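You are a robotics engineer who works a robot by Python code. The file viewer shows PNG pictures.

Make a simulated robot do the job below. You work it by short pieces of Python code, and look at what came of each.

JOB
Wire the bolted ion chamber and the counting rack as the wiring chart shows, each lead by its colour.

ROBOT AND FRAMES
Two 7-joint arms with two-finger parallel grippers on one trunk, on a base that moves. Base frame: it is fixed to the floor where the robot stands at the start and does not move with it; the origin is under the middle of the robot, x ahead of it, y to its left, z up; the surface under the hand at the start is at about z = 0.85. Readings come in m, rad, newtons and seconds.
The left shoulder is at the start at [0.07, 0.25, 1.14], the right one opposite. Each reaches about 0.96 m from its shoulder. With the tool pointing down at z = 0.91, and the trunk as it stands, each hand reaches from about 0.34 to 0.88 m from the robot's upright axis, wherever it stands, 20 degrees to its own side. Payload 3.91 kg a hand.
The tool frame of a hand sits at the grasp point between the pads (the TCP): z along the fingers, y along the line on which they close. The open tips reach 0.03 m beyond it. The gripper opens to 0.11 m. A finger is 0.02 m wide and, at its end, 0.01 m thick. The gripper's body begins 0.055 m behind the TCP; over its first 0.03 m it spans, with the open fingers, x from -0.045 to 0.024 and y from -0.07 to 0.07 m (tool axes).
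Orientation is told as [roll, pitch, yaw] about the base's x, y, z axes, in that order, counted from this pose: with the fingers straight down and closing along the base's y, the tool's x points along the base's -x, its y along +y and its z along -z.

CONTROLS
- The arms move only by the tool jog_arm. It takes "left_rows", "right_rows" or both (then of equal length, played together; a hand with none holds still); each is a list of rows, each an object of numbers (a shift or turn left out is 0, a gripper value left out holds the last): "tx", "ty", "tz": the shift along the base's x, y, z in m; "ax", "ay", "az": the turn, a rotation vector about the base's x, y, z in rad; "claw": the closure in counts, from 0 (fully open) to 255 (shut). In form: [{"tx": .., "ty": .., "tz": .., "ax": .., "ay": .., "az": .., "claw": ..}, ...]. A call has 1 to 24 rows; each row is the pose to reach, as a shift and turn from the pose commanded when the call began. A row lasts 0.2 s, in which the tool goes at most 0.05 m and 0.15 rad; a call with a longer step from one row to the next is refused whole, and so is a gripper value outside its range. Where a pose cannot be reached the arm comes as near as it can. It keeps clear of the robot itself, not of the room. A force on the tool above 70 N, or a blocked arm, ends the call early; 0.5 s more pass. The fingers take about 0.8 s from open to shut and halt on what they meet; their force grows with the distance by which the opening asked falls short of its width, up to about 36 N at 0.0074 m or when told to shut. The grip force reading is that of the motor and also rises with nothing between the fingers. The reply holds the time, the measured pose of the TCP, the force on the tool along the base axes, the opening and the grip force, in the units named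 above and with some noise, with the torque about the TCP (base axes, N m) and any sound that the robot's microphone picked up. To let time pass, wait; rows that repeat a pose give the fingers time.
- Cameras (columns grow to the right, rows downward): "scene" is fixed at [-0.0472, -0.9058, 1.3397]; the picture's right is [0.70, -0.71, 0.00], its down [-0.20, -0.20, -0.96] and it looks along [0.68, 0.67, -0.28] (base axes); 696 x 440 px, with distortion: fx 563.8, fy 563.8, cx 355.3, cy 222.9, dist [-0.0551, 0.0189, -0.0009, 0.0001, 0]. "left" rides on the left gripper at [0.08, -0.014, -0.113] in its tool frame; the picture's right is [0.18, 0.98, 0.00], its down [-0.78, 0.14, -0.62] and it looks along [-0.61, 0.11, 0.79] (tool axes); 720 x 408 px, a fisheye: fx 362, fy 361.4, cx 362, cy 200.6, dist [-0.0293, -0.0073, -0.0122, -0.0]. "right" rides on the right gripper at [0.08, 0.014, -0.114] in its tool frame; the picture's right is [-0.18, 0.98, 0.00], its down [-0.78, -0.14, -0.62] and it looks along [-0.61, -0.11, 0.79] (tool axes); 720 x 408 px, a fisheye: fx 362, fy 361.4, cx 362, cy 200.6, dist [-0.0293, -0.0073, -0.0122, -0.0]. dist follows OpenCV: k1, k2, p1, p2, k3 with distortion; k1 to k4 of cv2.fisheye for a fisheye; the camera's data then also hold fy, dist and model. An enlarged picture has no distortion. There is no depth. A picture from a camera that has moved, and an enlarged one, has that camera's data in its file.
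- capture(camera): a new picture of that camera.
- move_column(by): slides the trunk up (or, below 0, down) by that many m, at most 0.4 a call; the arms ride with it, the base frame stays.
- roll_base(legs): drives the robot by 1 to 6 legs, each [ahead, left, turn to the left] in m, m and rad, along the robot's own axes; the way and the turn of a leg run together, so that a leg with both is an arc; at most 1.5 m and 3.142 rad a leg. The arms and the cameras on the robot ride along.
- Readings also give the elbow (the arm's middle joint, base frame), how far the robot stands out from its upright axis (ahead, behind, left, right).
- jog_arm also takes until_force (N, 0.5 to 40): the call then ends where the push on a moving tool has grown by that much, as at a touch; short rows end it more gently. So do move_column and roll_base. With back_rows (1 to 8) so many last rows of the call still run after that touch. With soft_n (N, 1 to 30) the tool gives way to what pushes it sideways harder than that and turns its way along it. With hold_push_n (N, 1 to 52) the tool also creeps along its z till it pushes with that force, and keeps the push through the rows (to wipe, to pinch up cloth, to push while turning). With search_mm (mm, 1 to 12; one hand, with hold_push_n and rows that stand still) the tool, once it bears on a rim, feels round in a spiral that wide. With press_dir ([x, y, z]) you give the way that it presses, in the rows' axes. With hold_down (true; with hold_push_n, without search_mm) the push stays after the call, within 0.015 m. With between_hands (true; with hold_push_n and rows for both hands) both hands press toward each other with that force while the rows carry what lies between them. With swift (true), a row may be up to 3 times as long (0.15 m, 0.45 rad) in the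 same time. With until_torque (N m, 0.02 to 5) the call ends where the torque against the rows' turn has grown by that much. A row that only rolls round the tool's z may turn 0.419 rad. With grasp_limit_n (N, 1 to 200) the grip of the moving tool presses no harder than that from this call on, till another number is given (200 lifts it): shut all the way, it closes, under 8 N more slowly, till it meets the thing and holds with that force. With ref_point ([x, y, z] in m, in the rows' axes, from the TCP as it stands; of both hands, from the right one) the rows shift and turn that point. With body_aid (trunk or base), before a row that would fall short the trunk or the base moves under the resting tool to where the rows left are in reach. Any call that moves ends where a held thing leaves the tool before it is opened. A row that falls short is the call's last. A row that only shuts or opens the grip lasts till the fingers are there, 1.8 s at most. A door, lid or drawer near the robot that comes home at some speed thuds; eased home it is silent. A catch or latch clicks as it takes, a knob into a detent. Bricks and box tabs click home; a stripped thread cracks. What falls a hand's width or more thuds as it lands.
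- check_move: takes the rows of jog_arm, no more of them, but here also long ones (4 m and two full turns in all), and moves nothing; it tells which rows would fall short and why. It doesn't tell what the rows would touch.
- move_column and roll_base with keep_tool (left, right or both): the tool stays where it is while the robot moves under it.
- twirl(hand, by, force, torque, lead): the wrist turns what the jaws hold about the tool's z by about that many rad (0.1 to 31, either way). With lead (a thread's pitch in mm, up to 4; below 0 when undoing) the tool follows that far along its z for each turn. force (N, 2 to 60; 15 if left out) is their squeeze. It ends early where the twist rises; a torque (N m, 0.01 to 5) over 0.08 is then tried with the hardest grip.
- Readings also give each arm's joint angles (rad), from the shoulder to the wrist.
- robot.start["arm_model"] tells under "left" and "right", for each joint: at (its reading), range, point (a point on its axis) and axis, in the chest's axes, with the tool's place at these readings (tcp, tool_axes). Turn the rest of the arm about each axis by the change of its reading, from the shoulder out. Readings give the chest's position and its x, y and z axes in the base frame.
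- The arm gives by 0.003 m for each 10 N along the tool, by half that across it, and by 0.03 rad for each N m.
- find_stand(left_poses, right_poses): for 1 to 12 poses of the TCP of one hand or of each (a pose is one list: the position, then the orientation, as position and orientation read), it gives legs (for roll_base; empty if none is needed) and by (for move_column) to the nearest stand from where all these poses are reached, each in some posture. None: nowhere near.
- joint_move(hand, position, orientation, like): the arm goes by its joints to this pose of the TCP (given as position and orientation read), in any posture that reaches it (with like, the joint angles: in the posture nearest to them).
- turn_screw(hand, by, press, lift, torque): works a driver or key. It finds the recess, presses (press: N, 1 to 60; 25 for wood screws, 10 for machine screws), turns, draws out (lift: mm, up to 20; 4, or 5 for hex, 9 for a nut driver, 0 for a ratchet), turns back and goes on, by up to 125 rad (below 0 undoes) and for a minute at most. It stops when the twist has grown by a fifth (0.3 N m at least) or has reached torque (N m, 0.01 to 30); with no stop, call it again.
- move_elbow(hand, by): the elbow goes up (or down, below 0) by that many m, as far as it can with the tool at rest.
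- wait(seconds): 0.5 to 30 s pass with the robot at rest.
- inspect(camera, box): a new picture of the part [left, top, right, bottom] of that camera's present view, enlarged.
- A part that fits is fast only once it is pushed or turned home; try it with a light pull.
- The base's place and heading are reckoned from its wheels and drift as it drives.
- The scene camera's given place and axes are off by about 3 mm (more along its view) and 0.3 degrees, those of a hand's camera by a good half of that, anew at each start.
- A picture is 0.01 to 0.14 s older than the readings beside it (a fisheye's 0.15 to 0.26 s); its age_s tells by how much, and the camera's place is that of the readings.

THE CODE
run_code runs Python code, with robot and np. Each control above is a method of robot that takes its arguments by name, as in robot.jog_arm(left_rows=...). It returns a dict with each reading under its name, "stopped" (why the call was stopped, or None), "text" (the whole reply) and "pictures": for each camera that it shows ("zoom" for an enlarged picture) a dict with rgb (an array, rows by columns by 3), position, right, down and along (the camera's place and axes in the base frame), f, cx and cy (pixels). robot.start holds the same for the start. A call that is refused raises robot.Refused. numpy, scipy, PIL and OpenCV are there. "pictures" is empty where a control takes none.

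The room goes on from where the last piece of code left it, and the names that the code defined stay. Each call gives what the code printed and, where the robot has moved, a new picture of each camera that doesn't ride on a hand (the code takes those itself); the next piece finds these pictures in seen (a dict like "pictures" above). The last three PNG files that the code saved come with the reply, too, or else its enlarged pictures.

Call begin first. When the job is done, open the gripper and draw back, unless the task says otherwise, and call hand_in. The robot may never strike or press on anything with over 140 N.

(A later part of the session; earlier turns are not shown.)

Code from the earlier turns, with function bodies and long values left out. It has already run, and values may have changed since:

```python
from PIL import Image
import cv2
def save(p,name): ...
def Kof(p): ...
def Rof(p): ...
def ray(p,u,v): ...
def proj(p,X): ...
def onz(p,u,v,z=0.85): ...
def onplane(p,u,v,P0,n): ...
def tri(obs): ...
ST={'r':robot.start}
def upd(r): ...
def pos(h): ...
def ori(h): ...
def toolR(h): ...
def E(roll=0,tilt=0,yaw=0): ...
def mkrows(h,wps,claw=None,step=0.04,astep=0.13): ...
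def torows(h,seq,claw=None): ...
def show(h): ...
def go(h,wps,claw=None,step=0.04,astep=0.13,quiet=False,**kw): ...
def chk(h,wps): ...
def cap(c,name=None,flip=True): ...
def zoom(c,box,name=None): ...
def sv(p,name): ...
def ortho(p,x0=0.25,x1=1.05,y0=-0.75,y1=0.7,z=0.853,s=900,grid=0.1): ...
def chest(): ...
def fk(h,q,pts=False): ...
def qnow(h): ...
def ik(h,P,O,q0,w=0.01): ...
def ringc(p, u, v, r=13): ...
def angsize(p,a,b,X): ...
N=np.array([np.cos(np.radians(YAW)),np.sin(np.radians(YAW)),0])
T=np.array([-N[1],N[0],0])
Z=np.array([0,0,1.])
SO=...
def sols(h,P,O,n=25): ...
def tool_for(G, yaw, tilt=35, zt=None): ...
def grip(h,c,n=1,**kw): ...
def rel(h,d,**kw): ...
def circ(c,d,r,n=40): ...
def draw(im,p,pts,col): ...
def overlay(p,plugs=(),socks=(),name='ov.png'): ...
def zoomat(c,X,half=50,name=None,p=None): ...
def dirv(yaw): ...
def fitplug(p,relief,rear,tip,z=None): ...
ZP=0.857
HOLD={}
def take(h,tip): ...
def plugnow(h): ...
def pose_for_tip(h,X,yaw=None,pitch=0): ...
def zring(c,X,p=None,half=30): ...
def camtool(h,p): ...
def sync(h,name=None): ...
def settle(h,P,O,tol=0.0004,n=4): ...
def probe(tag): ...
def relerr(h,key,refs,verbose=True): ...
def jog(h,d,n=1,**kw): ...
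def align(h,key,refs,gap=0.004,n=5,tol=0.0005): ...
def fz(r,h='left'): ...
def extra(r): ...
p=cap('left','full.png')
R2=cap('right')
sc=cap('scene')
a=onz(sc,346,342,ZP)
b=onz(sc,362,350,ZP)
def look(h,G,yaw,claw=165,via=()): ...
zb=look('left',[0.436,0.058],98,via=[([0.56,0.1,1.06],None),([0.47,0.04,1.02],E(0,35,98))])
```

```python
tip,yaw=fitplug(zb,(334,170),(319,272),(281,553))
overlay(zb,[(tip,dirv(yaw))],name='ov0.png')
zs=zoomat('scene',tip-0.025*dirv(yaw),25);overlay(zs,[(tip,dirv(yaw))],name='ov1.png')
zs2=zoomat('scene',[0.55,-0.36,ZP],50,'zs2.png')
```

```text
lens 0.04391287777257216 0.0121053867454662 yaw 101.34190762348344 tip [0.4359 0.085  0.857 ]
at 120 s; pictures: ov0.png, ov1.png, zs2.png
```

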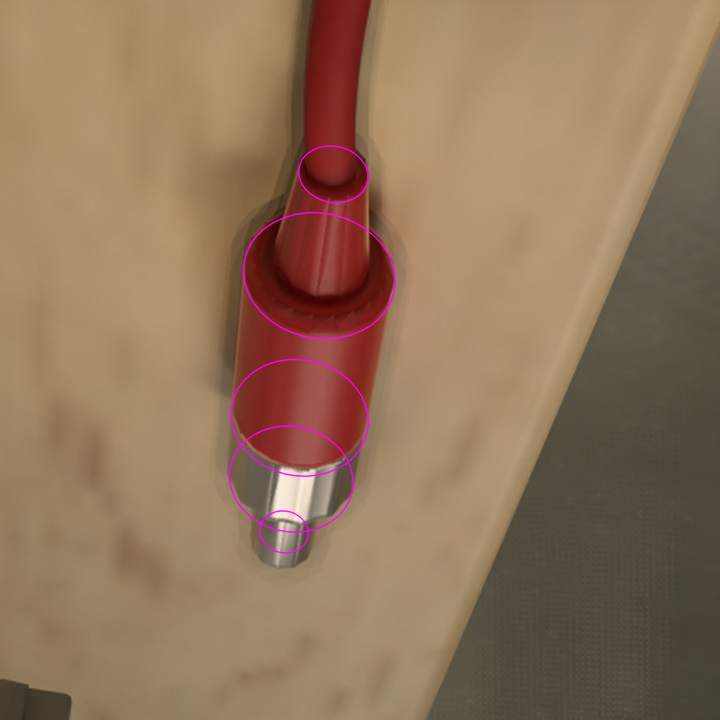

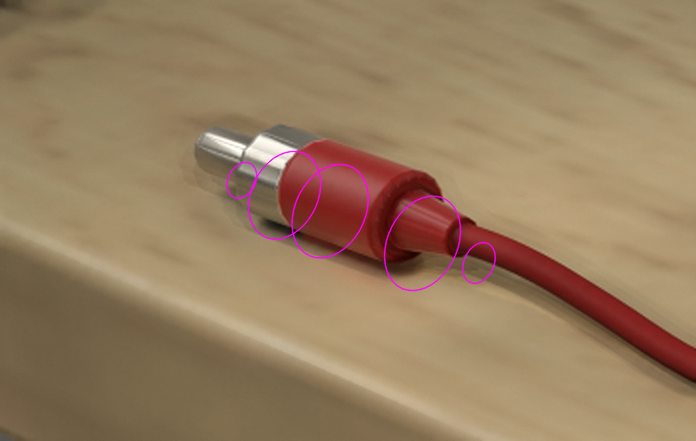

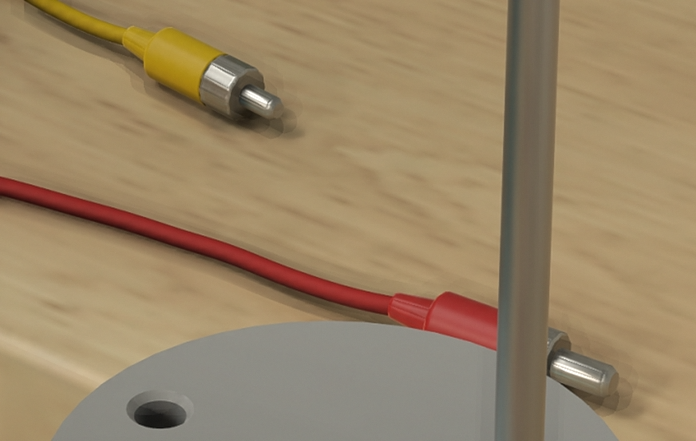

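```python
def pick(h,tip,yaw,back=0.034,toolyaw=None):
    G=tip-back*dirv(yaw);P,O=tool_for(G,yaw if toolyaw is None else toolyaw)
    sync(h)
    go(h,[(P+[0,0,0.03],O),(P+[0,0,0.010],O)],step=0.02,quiet=True)
    upd(robot.wait(seconds=0.5));a=pos(h);sync(h);r=dict(ST['r']);r[h+'_position']=(a+pos(h))/2;ST['r']=r
    go(h,[(P,O)],step=0.003,until_force=4)
    upd(robot.wait(seconds=0.5));a=pos(h);p=sync(h);print('err',(a-P)*1000,(pos(h)-P)*1000)
    zc=zoomat(h,G,55,p=p);overlay(zc,[(tip,dirv(yaw))],name='ov0.png')
def take(h,tip):
    grip(h,255,2);a=pos(h);sync(h)
    R=toolR(h);t=R.T@(np.array([tip[0],tip[1],ZP])-(a+pos(h))/2);t[1]=0
    f=np.cross(R[:,1],Z);f/=np.linalg.norm(f)
    HOLD[h]=(t,R.T@f);print('hold',HOLD[h])
def inhand(h,name='ov1.png'):
    p=sync(h);t,d=plugnow(h);zc=zoomat(h,t-0.025*d,50,p=p);overlay(zc,[(t,d)],name=name);return zc
pick('left',tip,yaw,back=0.035)
take('left',tip)
rel('left',[0.005,-0.01,0.06],step=0.015)
zc=inhand('left')
```

```text
left t=123.3 p [0.4453 0.0395 0.881 ] rpy [  0.  -34.9 101.2] F [-0.4, 0.9, -0.3] w 0.0383 gf 0.1 q [1.887, 0.003, -2.176, 1.787, -1.204, 1.529, 0.188] elb [0.4547, 0.2363, 1.2532] stop None
err [ 0.3453 -0.3207 -0.3103] [0.0591 0.1961 0.984 ]
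left t=124.5 p [0.445  0.0398 0.881 ] rpy [  0.1 -35.1 101.2] F [-1.0, -0.4, 1.4] w 0.0126 gf 35.7 q [1.887, 0.003, -2.178, 1.787, -1.204, 1.531, 0.187] elb [0.4547, 0.2363, 1.2532] stop None
hold (array([-0.0234,  0.    ,  0.046 ]), array([-0.8185, -0.    ,  0.5745]))
left t=126.0 p [0.4483 0.0308 0.942 ] rpy [  0.1 -35.  101.2] F [0.4, 0.1, 0.0] w 0.0126 gf 36.0 q [1.972, 0.024, -2.098, 1.784, -1.129, 1.616, 0.152] elb [0.4441, 0.2415, 1.2887] stop None
at 126 s; pictures: scene, ov0.png, ov1.png
```

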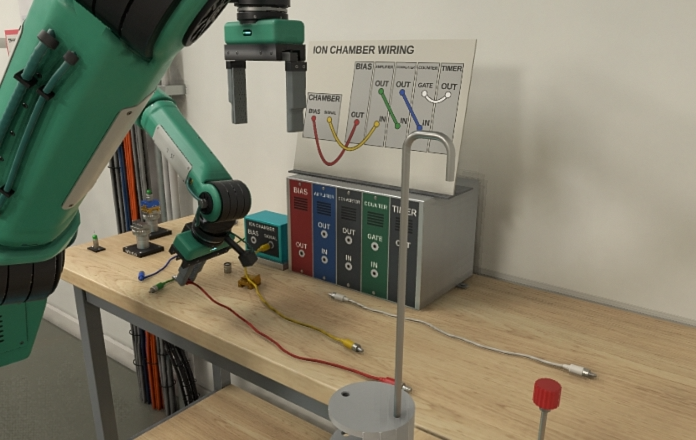

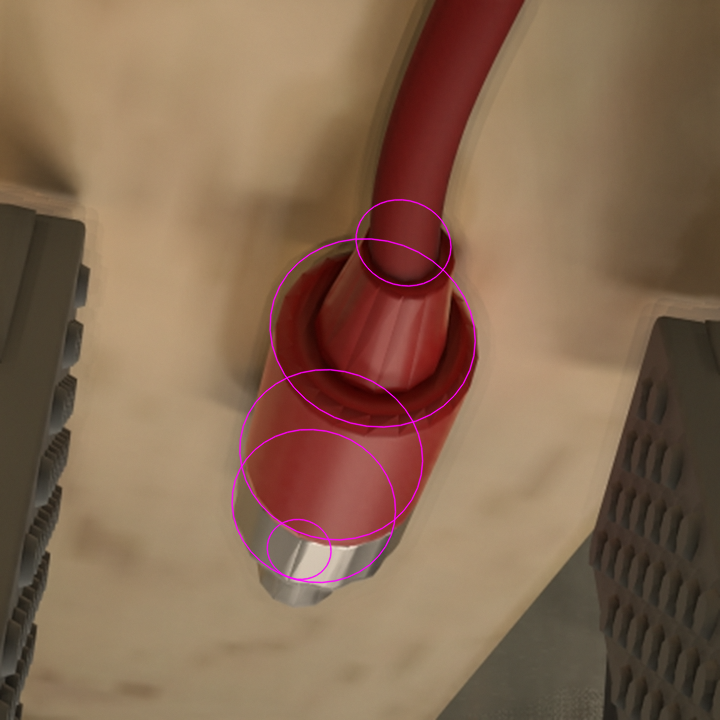

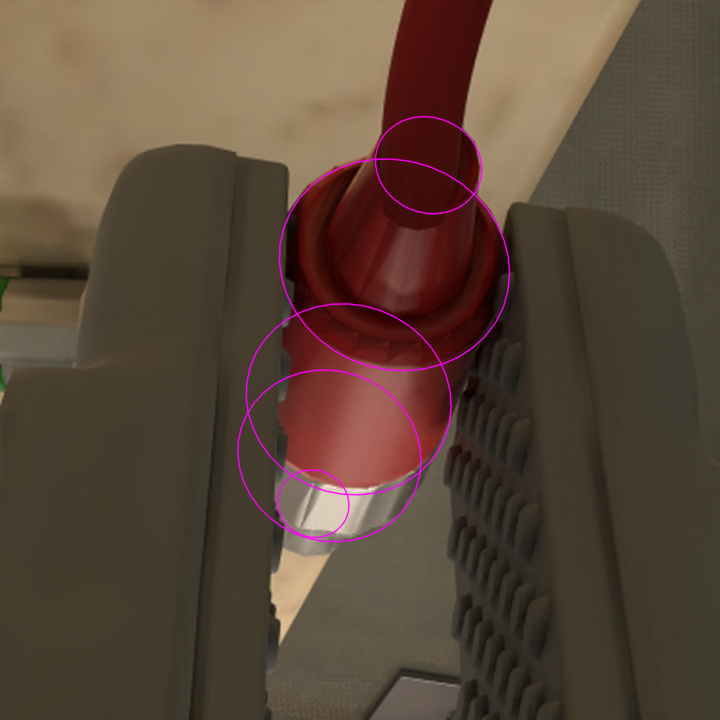

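```python
P,O=pose_for_tip('left',SO['CB']-0.012*N);print(P)
go('left',[([0.48,0.04,1.07],None),([0.58,0.10,1.10],E(0,35,40)),(P+[0,-0.01,0.13],O),(P+[0,0,0.06],O)],step=0.02,astep=0.1)
z=zoom('scene',[150,180,460,400],'z.png');p=cap('left','full.png')
```

```text
[0.6565 0.1847 0.9287]
left t=132.6 p [0.6563 0.1851 0.9875] rpy [  0.1 -35.1   8.1] F [-0.6, 1.1, -0.1] w 0.0126 gf 35.8 q [2.007, 0.635, -2.122, 1.902, -1.981, 1.1, -1.595] elb [0.376, 0.473, 1.2745] stop None
at 133 s; pictures: scene, z.png, full.png
```

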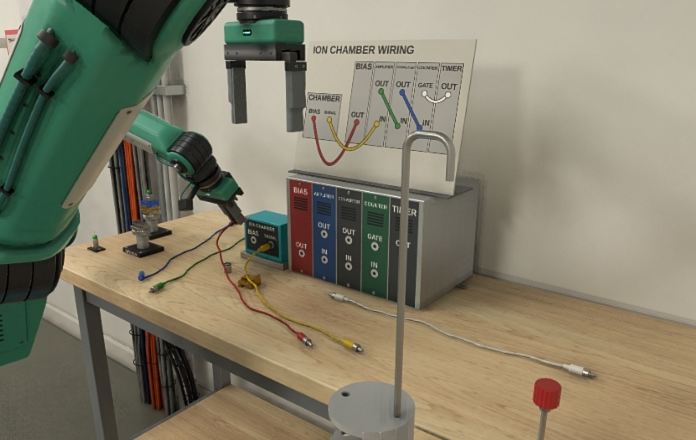

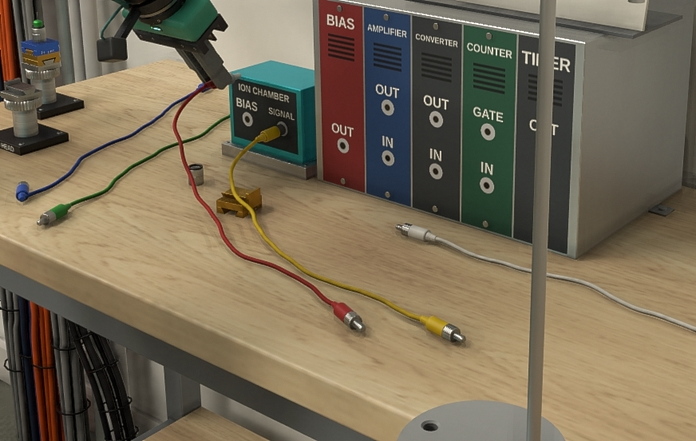

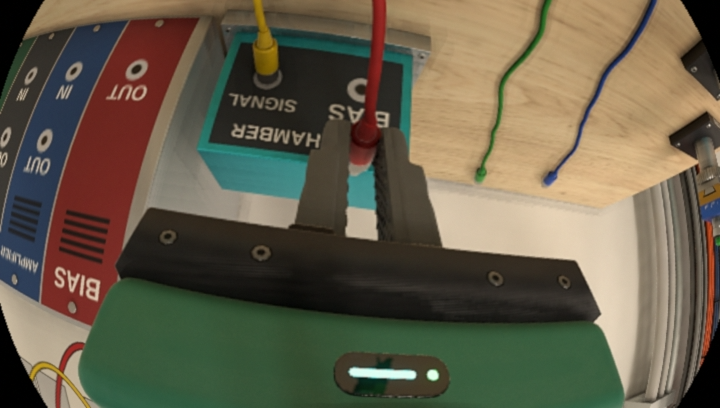

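```python
go('left',[(P+[0,0,0.03],O)],step=0.006)
z=zoomat('scene',[0.63,0.15,0.89],45,'z0.png')
go('left',[(P+[0,0,0.0],O)],step=0.005)
z=zoomat('scene',[0.63,0.15,0.89],45,'z1.png');p=cap('left','full.png')
```

```text
left t=133.9 p [0.6545 0.1831 0.9568] rpy [  0.1 -35.1   8.1] F [0.9, -0.4, -0.2] w 0.0126 gf 35.9 q [1.955, 0.627, -2.136, 1.901, -2.047, 1.084, -1.55] elb [0.3848, 0.4706, 1.2564] stop None
left t=135.6 p [0.6572 0.1841 0.9316] rpy [  0.1 -35.1   8.1] F [0.5, -0.2, -0.6] w 0.0126 gf 36.0 q [1.922, 0.613, -2.166, 1.885, -2.091, 1.052, -1.518] elb [0.3913, 0.4676, 1.2472] stop None
at 136 s; pictures: scene, z0.png, z1.png, full.png
```

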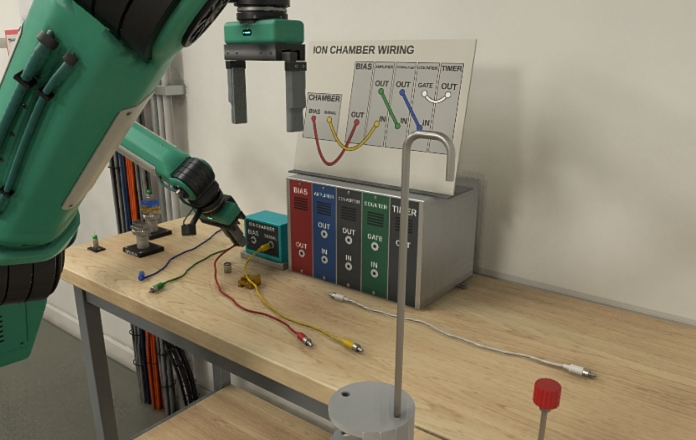

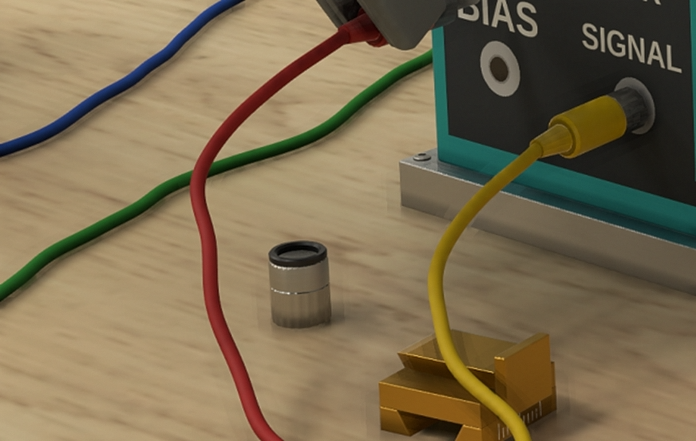

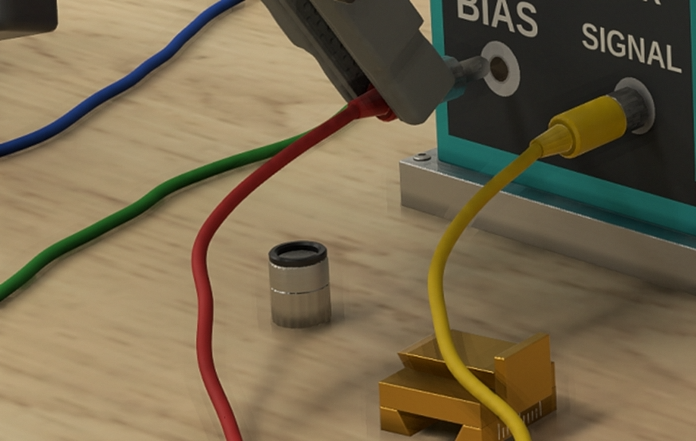

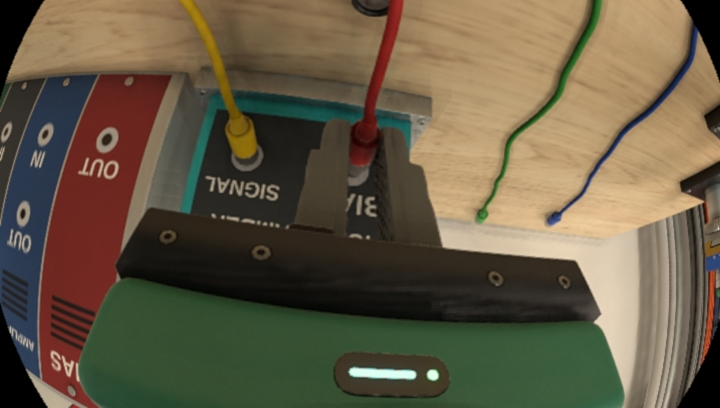

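```python
def patch(p,X,half=0.016,s=20000):
    n=int(2*half*s);a=(np.arange(n)-n/2)/s
    A,B=np.meshgrid(-a,-a)   # columns: -T (right), rows: -Z (down)
    Pp=X+A.reshape(-1,1)*T+B.reshape(-1,1)*Z;uv=proj(p,Pp).reshape(n,n,2).astype(np.float32)
    return cv2.remap(p['rgb'],uv[...,0],uv[...,1],cv2.INTER_CUBIC)
def arcfit(zc,X,name=None,rad=9.05,rng_mm=4):
    im=patch(zc,X);n=im.shape[0];g=cv2.GaussianBlur(np.log(im.astype(np.float32).min(2)+12),(0,0),2.0)
    gx=cv2.Sobel(g,cv2.CV_32F,1,0);gy=cv2.Sobel(g,cv2.CV_32F,0,1)
    ang=np.radians(np.arange(-10,191,2.));cx,sy=np.cos(ang),-np.sin(ang);R=rad*20
    cs=np.arange(-rng_mm*20,rng_mm*20+1,1.);U,V=np.meshgrid(cs,cs);sc=np.zeros_like(U)
    for c,s_ in zip(cx,sy):
        mx=(n/2+U+R*c).astype(np.float32);my=(n/2+V+R*s_).astype(np.float32)
        a=cv2.remap(gx,mx,my,cv2.INTER_LINEAR);b=cv2.remap(gy,mx,my,cv2.INTER_LINEAR)
        rr=-(a*c+b*s_);m=np.hypot(a,b)+1e-6;sc+=np.sqrt(np.clip(rr,0,None))*(rr/m>0.96)
    sc=cv2.GaussianBlur(sc,(0,0),1.0);i,j=np.unravel_index(sc.argmax(),sc.shape)
    du,dv=U[i,j],V[i,j]
    if name:
        im=im.copy();cv2.circle(im,(int(n/2+du),int(n/2+dv)),int(R),(0,255,255),1);cv2.drawMarker(im,(int(n/2+du),int(n/2+dv)),(0,255,255));Image.fromarray(im).save(name)
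    return -du/20000*T-dv/20000*Z,sc.max()
def relerr2(h,key,name=None):
    p=sync(h);zc=zoomat(h,SO[key],45,p=p)
    off,q=arcfit(zc,SO[key],name);t,d=plugnow(h);e=SO[key]+off-t
    print('off',(np.array([off@T,off[2]])*1000).round(2),'q %.1f'%q,'to socket N,T,Z mm',(np.array([e@N,e@T,e[2]])*1000).round(2),'dir',np.degrees([d@T,d[2]]).round(2))
    return e,zc,off
def align(h,key,gap=0.005,n=5,tol=0.0006):
    for i in range(n+1):
        upd(robot.wait(seconds=0.5));e,zc,off=relerr2(h,key,'arc.png');e=e-gap*N
        if (abs(e@T)<tol and abs(e[2])<tol and abs(e@N)<0.0025) or i==n: break
        if abs(e@N)<0.0025: e=e-N*(e@N)
        jog(h,e*(0.7 if np.linalg.norm(e)<0.003 else 0.95),n=max(2,int(np.linalg.norm(e)/0.005)+1))
    t,d=plugnow(h);overlay(zc,[(t,d)],[SO[key]+off],name='ov0.png')
    return e+gap*N
e=align('left','CB',gap=0.009)
zs=zoomat('scene',SO['CB']-0.015*N,25,'zs.png')
```

```text
off [-0.9  -0.95] q 51.7 to socket N,T,Z mm [10.9   0.75 -3.59] dir [0.12 0.01]
off [-0.05  0.35] q 50.6 to socket N,T,Z mm [10.65  0.43 -0.06] dir [0.19 0.13]
at 138 s; pictures: scene, arc.png, ov0.png, zs.png
```

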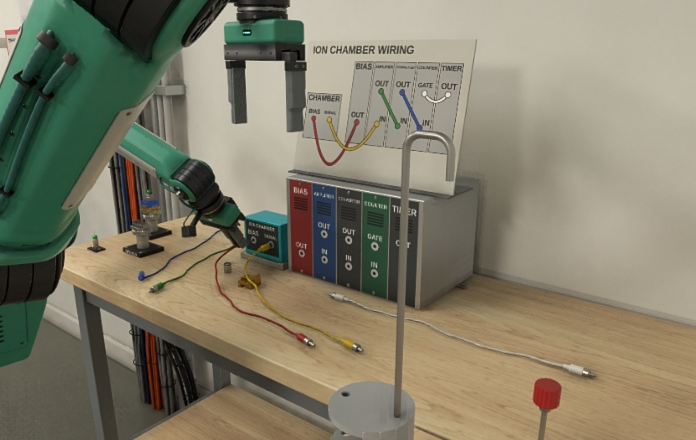

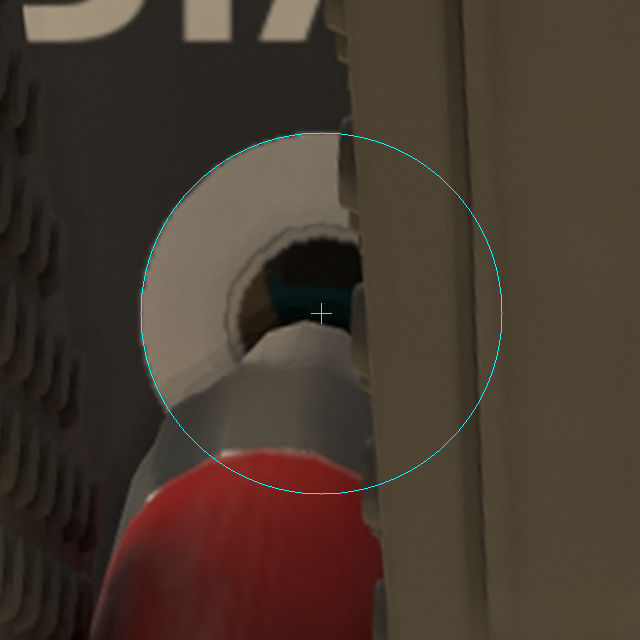

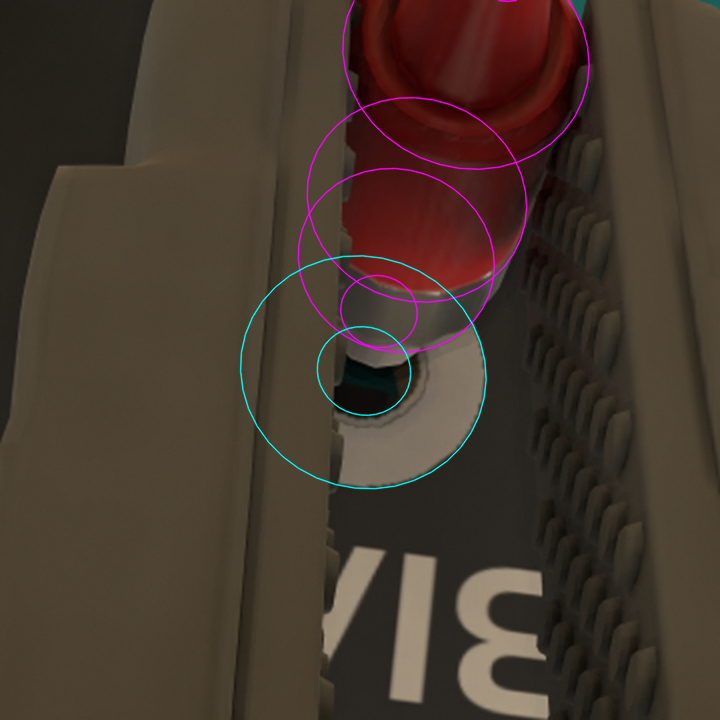

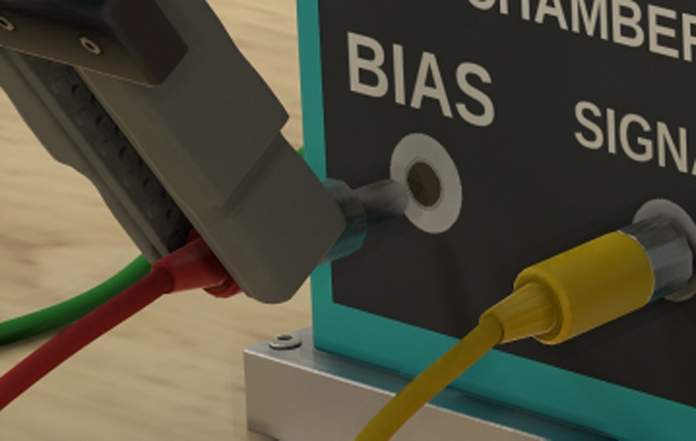

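```python
def depth(h,key):
    a=pos(h);sync(h);t,d=plugnow(h);t=t+(a-pos(h))/2;return (t-SO[key])@N
def insert(h,key,first,maxdepth=0.019,step=0.003,fmax=22):
    r=jog(h,first*N,max(2,int(first/0.002)),until_force=12);print('first',fz(r,h),extra(r),'depth %.1f'%(depth(h,key)*1000))
    snap='snap' in r['text']
    for i in range(12):
        if snap: break
        r=jog(h,step*N,2);F=fz(r,h);D=depth(h,key);print(i,F,extra(r),'depth %.1f'%(D*1000))
        snap='snap' in r['text']
        if D>maxdepth or F[0]<-fmax or (F[0]<-7 and D<0.001 and key not in ('CB','BO')): break
    return snap
def seatview(h,key):
    p=sync(h);zc=zoomat(h,SO[key]-0.008*N,50,p=p);off,q=arcfit(zc,SO[key],'arc.png')
    overlay(zc,[(SO[key]+off+0.011*N,N)],[SO[key]+off],name='ov0.png');zoomat('scene',SO[key]-0.02*N,25,'zs.png')
jog('left',0.0005*Z+0.0003*T,1)
print(insert('left','CB',0.011))
seatview('left','CB')
```

```text
first [-2.  -2.4  1.5] [] depth -0.8
0 [-4.6 -1.3  1. ] [] depth 0.6
1 [-5.7 -1.8  1.2] [] depth 3.5
2 [-9.9 -0.   2.2] [] depth 5.5
3 [-8.8  0.2  2.8] ['heard: snap'] depth 9.3
True
at 142 s; pictures: scene, arc.png, ov0.png, zs.png
```

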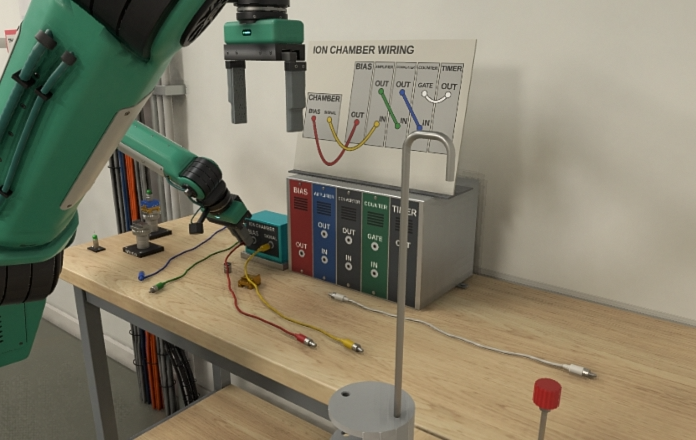

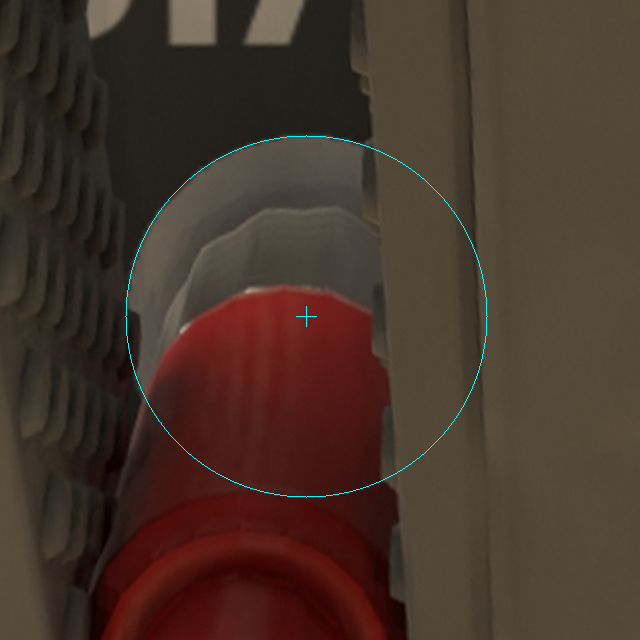

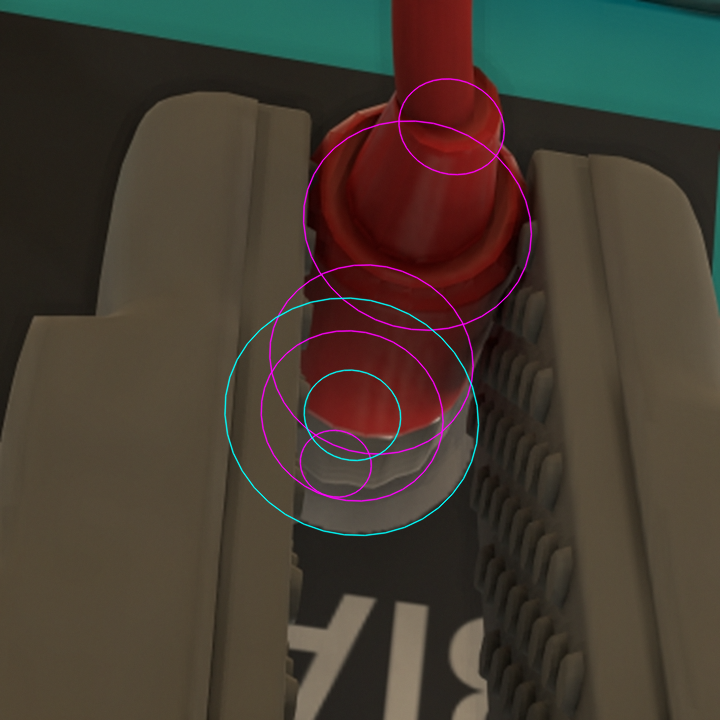

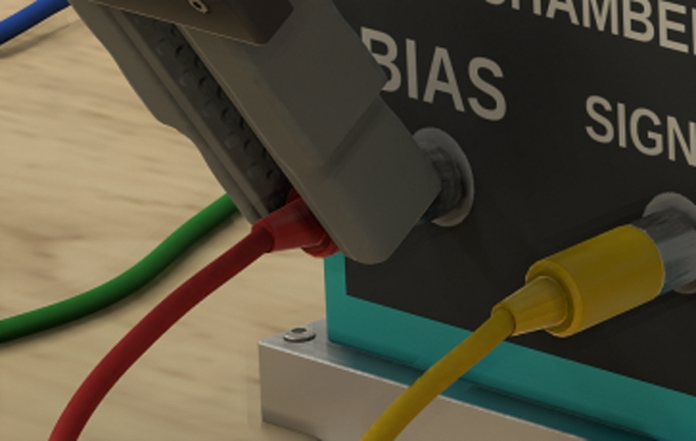

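```python
def finish(h,key,extra_push=0.005,back=True):
    r=jog(h,extra_push*N,3,until_force=10);print('home',fz(r,h),extra(r),'depth %.1f'%(depth(h,key)*1000))
    for i in range(9):
        r=jog(h,-0.001*N,1);r2=upd(robot.wait(seconds=0.5));F=fz(r2,h)
        if extra(r) or extra(r2): print(extra(r),extra(r2))
        if F[0]>2.0: break
    print('pull',i,F,'depth %.1f'%(depth(h,key)*1000))
    r=jog(h,0.002*N,2);print(fz(r,h),extra(r))
    grip(h,180,3)
    if back:
        rel(h,-0.03*N+0.045*Z,step=0.012,quiet=True);rel(h,-0.02*N+0.02*Z,step=0.02)
        p=cap(h,'full.png');zoomat(h,SO[key]-0.015*N,50,'zc.png',p=p);zoomat('scene',SO[key]-0.04*N,40,'zs.png')
finish('left','CB')
```

```text
home [-17.3   1.1   1. ] [] depth 9.3
pull 7 [ 2.1 -4.5 -0.1] depth 9.9
[-0.6 -4.1  0.2] []
left t=152.3 p [0.6781 0.1898 0.9275] rpy [ -0.1 -35.1   8.2] F [0.2, -0.6, 0.4] w 0.032 gf 0.1 q [1.899, 0.607, -2.159, 1.819, -2.077, 1.021, -1.569] elb [0.3901, 0.4606, 1.2376] stop None
left t=154.6 p [0.6286 0.1823 0.9937] rpy [ -0.1 -35.1   8.2] F [0.8, -0.2, -0.5] w 0.032 gf 0.0 q [2.037, 0.658, -2.121, 1.986, -1.988, 1.131, -1.548] elb [0.369, 0.4818, 1.2776] stop None
at 155 s; pictures: scene, full.png, zc.png, zs.png
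```

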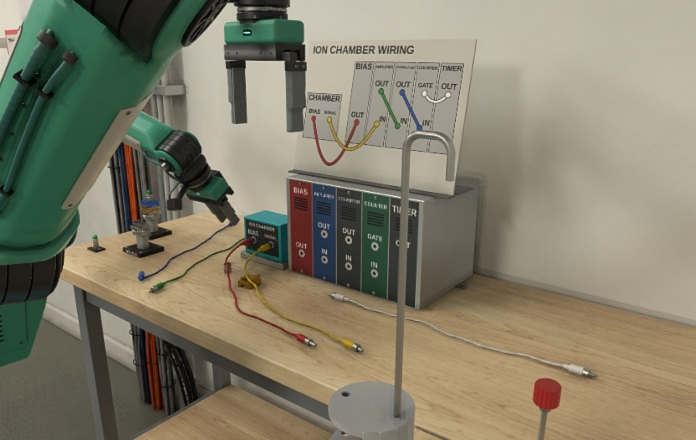

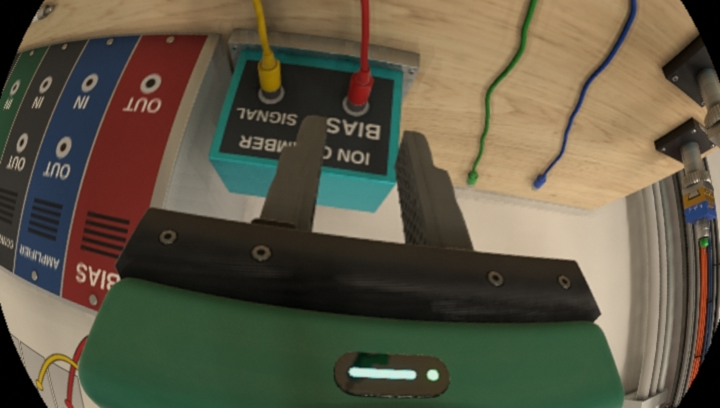

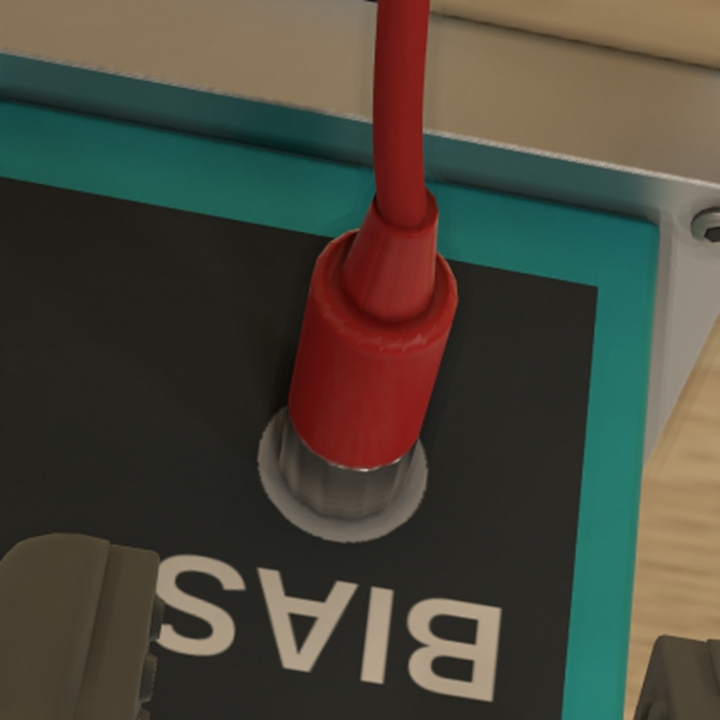

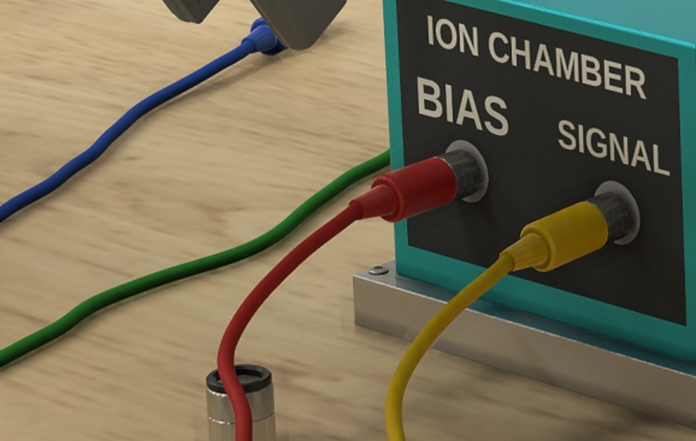

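```python
go('left',[([0.65,0.19,1.04],E(0,0,8)),([0.665,0.19,1.03],None)])
upd(robot.wait(seconds=0.5));p=sync('left','full.png')
zc=zoomat('left',(SO['CB']+SO['CS'])/2-0.02*N,65,'zc.png',p=p)
```

```text
left t=156.2 p [0.667  0.1896 1.0294] rpy [0.  0.1 8. ] F [0.4, 0.3, -0.8] w 0.032 gf 0.0 q [1.965, 0.555, -1.981, 1.461, -1.215, 1.421, -2.19] elb [0.3983, 0.4454, 1.2684] stop None
at 157 s; pictures: scene, full.png, zc.png
```

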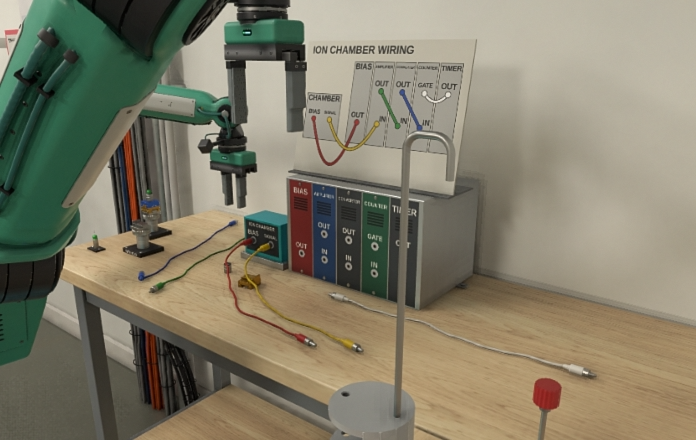

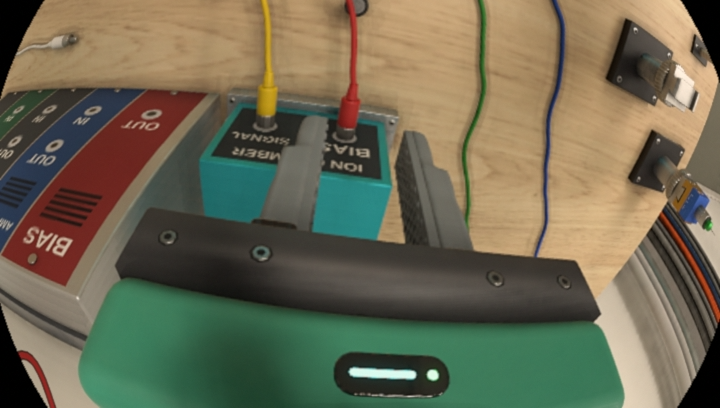

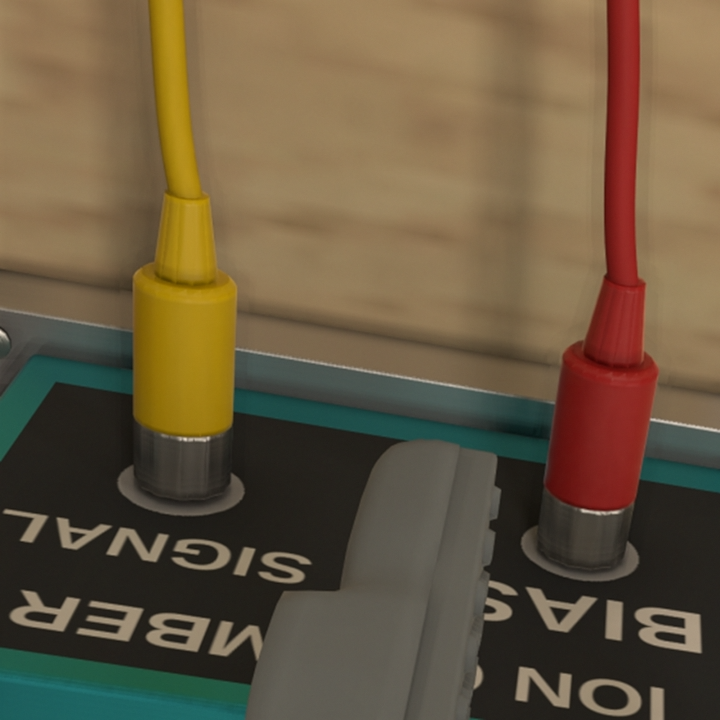

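```python
HOLD0=(np.array([-0.0234,0,0.046]),np.array([-0.8192,0,0.5736]))
HOLD['left']=(HOLD0[0]+np.array([-0.5736,0,-0.8192])*0.002,HOLD0[1])
P,O=pose_for_tip('left',SO['CS']+0.010*N);print(P)
go('left',[([0.64,0.15,1.02],E(0,35,8.1)),(P-0.025*N+0.045*Z,O)],claw=180)
upd(robot.wait(seconds=0.5));sync('left')
go('left',[(P,O)],step=0.006,until_force=4)
upd(robot.wait(seconds=0.5));e,zc,off=relerr2('left','CS','arc.png')
t,d=plugnow('left');overlay(zc,[(t,d)],[SO['CS']+off],name='ov0.png')
```

```text
[0.6867 0.1284 0.9268]
left t=158.5 p [0.6644 0.1241 0.9706] rpy [  0.1 -35.1   7.8] F [-0.6, 0.2, 0.5] w 0.032 gf 0.1 q [1.981, 0.471, -2.136, 1.831, -1.972, 1.086, -1.499] elb [0.4082, 0.4173, 1.2804] stop None
left t=161.4 p [0.6871 0.1287 0.9259] rpy [  0.2 -35.    8.3] F [-0.5, 0.0, 0.5] w 0.032 gf 0.1 q [1.909, 0.44, -2.176, 1.745, -2.019, 1.023, -1.491] elb [0.4222, 0.4017, 1.2512] stop None
off [-0.5 -0.1] q 82.7 to socket N,T,Z mm [-9.76  0.03  0.5 ] dir [ 0.26 -0.09]
at 162 s; pictures: scene, arc.png, ov0.png
```

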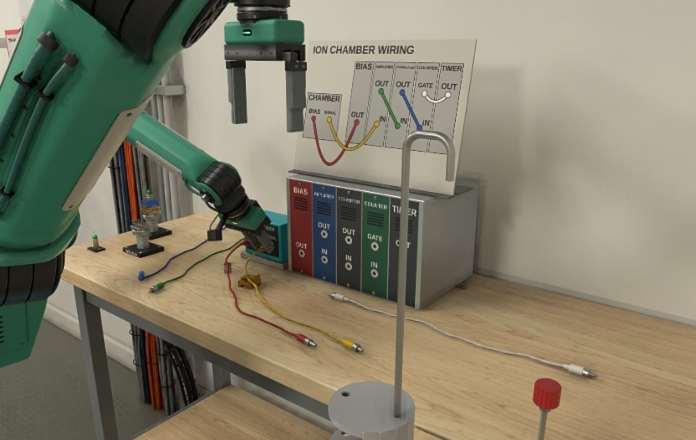

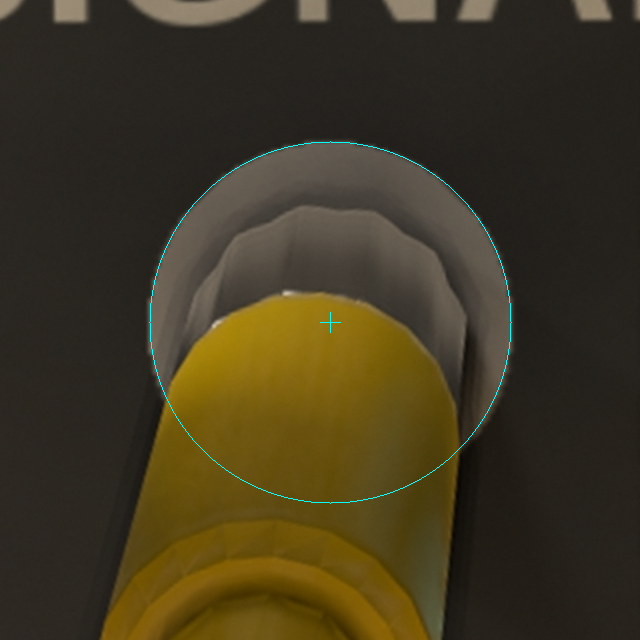

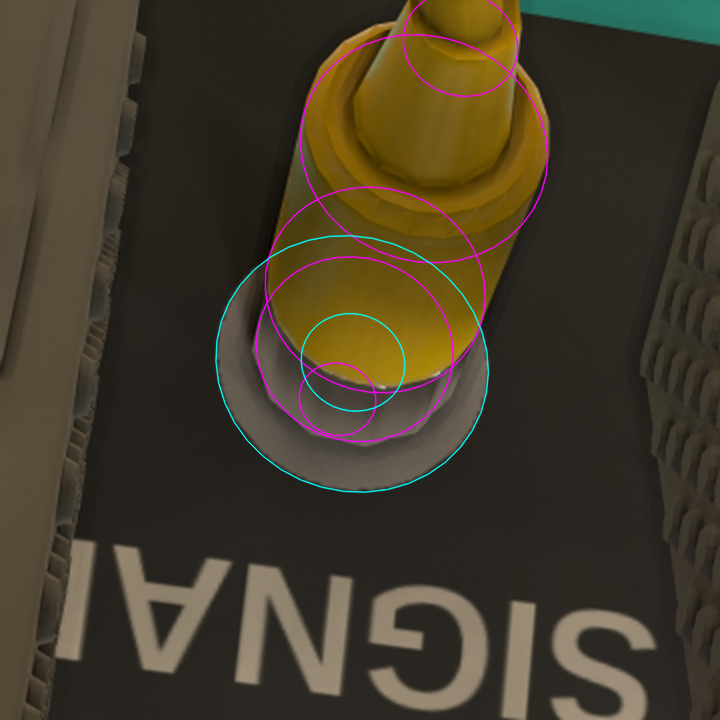

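```python
grip('left',255,2)
for i in range(5):
    r=jog('left',0.002*N,2);F=fz(r);print(F,extra(r),'depth %.1f'%(depth('left','CS')*1000))
    if F[0]<-14: break
seatview('left','CS')
```

```text
left t=162.7 p [0.6866 0.128  0.9262] rpy [  0.2 -34.8   8.3] F [-0.6, 0.7, 0.3] w 0.0123 gf 36.1 q [1.909, 0.44, -2.175, 1.742, -2.018, 1.023, -1.494] elb [0.4222, 0.4017, 1.2512] stop None
[-2.3  0.5  0. ] [] depth 10.1
[-8.5  2.4  2.7] [] depth 10.5
[-9.8  2.6 -0.2] [] depth 11.6
[-14.8   5.1   2.3] [] depth 11.9
at 165 s; pictures: scene, arc.png, ov0.png, zs.png
```

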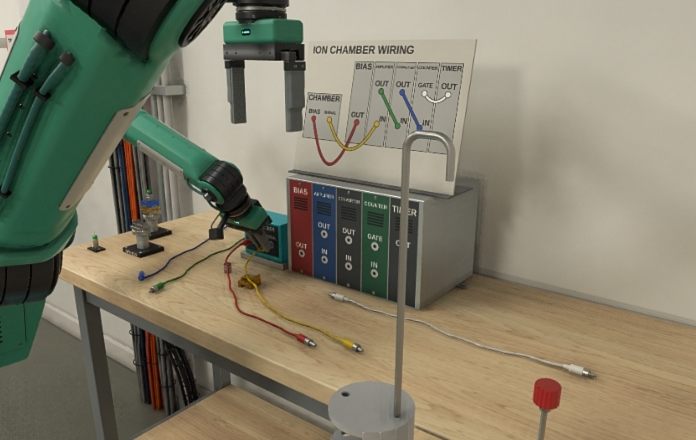

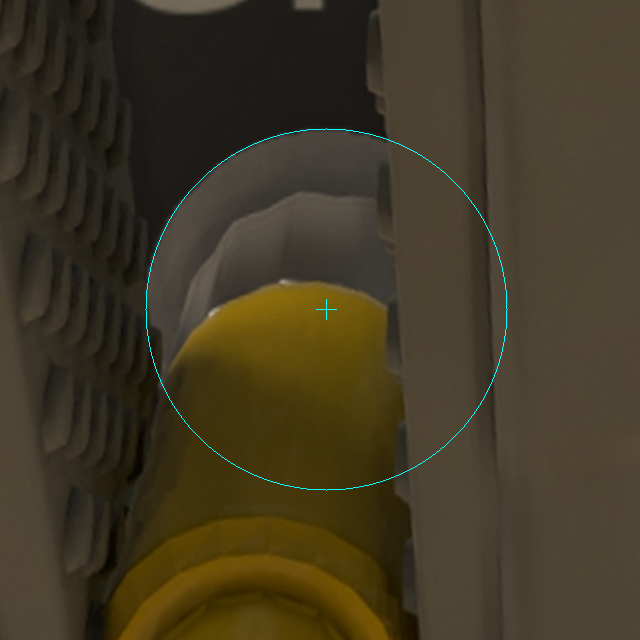

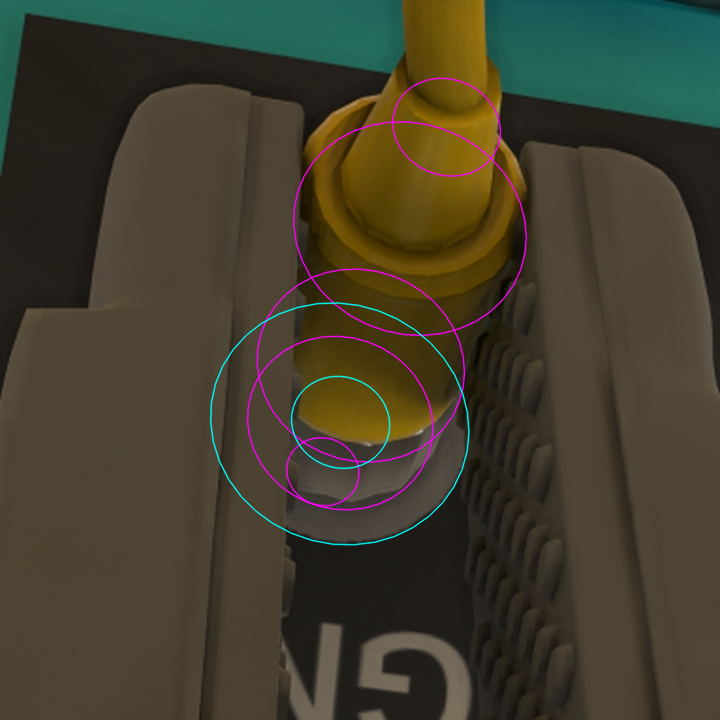

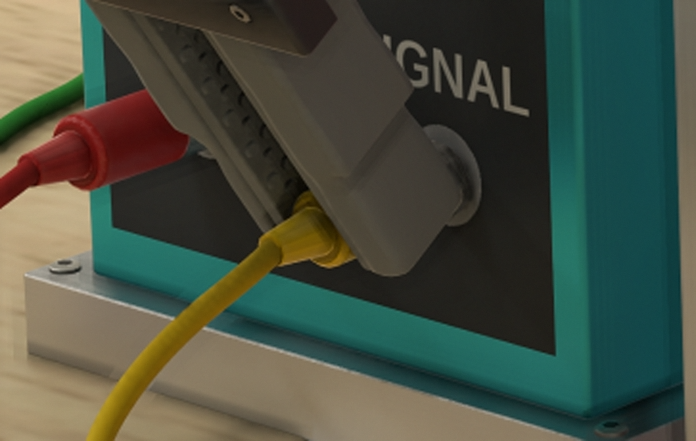

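```python
r=jog('left',-0.006*N,3);print(fz(r),extra(r))
grip('left',180,3)
rel('left',-0.03*N+0.045*Z,step=0.012,quiet=True)
go('left',[([0.58,0.12,1.06],None),([0.56,0.10,1.16],None)])
q=qnow('left');qf=q.copy();qf[4]+=np.pi;qf[5]*=-1;qf[6]+=np.pi;print(q,qf)
for G,yw in [([0.57,-0.28,ZP],-92),([0.53,-0.2,ZP],-92),([0.7,-0.03,0.905],8),([0.72,-0.23,0.965],8),([0.84,0.49,ZP],25),([0.88,0.40,ZP],20),([0.5,0.0,1.37],8),([0.6,-0.2,1.37],8),([0.62,-0.2,ZP],98),([0.55,-0.35,ZP],-130)]:
    P,O=tool_for(G,yw);q0=qf.copy();q0[6]+=np.radians(yw-8)*0.9
    qq,e=ik('left',P,O,q0);print(G,yw,qq.round(2),round(e,3),fk('left',qq,True)[2][3])
```

```text
[-0.3  2.8  3.1] []
left t=166.8 p [0.6889 0.1286 0.9257] rpy [  0.3 -35.    7.7] F [-0.1, 0.3, 0.4] w 0.0322 gf 0.0 q [1.908, 0.44, -2.173, 1.737, -2.018, 1.021, -1.504] elb [0.424, 0.4042, 1.2509] stop None
left t=170.7 p [0.5556 0.102  1.1591] rpy [  0.3 -34.9   7.8] F [-0.5, -0.1, -0.4] w 0.0322 gf 0.1 q [2.334, 0.525, -1.943, 2.019, -1.583, 1.332, -1.557] elb [0.3309, 0.4308, 1.3803] stop None
[ 2.334  0.525 -1.943  2.019 -1.583  1.332 -1.557] [ 2.334   0.525  -1.943   2.019   1.5586 -1.332   1.5846]
[0.57, -0.28, 0.857] -92 [ 1.48 -0.11 -1.74  1.2   1.77 -0.81 -0.4 ] 0.0 [0.4627 0.1872 1.1031]
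[0.53, -0.2, 0.857] -92 [ 1.54  0.11 -1.81  1.55  1.69 -0.73 -0.24] 0.0 [0.4683 0.2738 1.1253]
[0.7, -0.03, 0.905] 8 [ 1.85  0.08 -2.1   1.49  1.24 -1.1   1.7 ] 0.0 [0.4561 0.2646 1.2423]
[0.72, -0.23, 0.965] 8 [ 1.58 -0.35 -1.58  0.82  1.   -1.41  1.36] 0.022 [0.4375 0.0926 1.1459]
[0.84, 0.49, 0.857] 25 [ 1.68  0.69 -2.17  0.99  1.43 -0.75  0.94] 0.0 [0.3876 0.4902 1.1664]
[0.88, 0.4, 0.857] 20 [ 1.64  0.52 -2.11  0.88  1.46 -0.77  0.9 ] 0.0 [0.4237 0.4344 1.154 ]
[0.5, 0.0, 1.37] 8 [ 2.57  0.26 -1.67  1.55  1.92 -1.66  1.39] 0.0 [0.2839 0.3315 1.4687]
[0.6, -0.2, 1.37] 8 [ 2.36 -0.35 -1.58  0.67  1.69 -1.72  1.14] 0.016 [0.3297 0.0926 1.4015]
[0.62, -0.2, 0.857] 98 [ 1.42 -0.35 -1.57  0.82  1.25 -1.87  2.84] 0.342 [0.4332 0.0927 1.0848]
[0.55, -0.35, 0.857] -130 [ 1.38 -0.35 -1.57  0.76  1.97 -1.18 -1.26] 0.122 [0.4308 0.0927 1.0707]
at 171 s; pictures: scene
```

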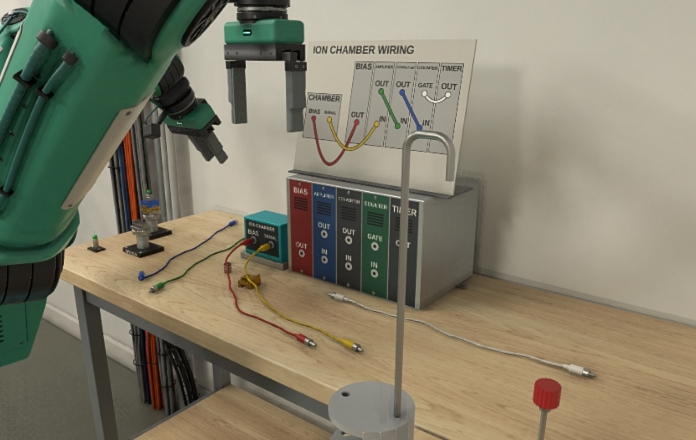

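```python
go('left',[([0.56,0.22,1.16],E(0,35,8))])
def flipwrist(h):
    q=qnow(h);qf=q.copy();qf[4]+=np.pi*(1 if q[4]<0 else -1);qf[5]*=-1;qf[6]+=np.pi*(1 if q[6]<0 else -1)
    for s in np.linspace(0,1,7): print(fk(h,q+(qf-q)*s)[0])
    r=upd(robot.joint_move(hand=h,position=[float(x) for x in pos(h)],orientation=[float(x) for x in ST['r'][h+'_orientation']],like=[float(x) for x in qf]));show(h);print(extra(r))
flipwrist('left')
```

```text
left t=172.3 p [0.5629 0.2182 1.1615] rpy [ -0.3 -35.1   8.5] F [-0.6, -0.1, 0.7] w 0.0322 gf 0.0 q [2.37, 0.819, -2.014, 2.089, -1.635, 1.319, -1.763] elb [0.2746, 0.5298, 1.3416] stop None
[0.5598 0.2193 1.1641]
[0.5083 0.1125 1.1629]
[0.4912 0.0409 1.2307]
[0.5331 0.0337 1.3018]
[0.5982 0.0843 1.3099]
[0.6201 0.1579 1.2456]
[0.5598 0.2194 1.1639]
left t=177.0 p [0.5645 0.2186 1.1616] rpy [  0.  -34.9   8.7] F [0.4, 0.6, -0.4] w 0.0322 gf 0.2 q [2.325, 0.827, -1.96, 2.086, 1.492, -1.36, 1.377] elb [0.2823, 0.532, 1.333] stop None
[]
at 177 s; pictures: scene
```

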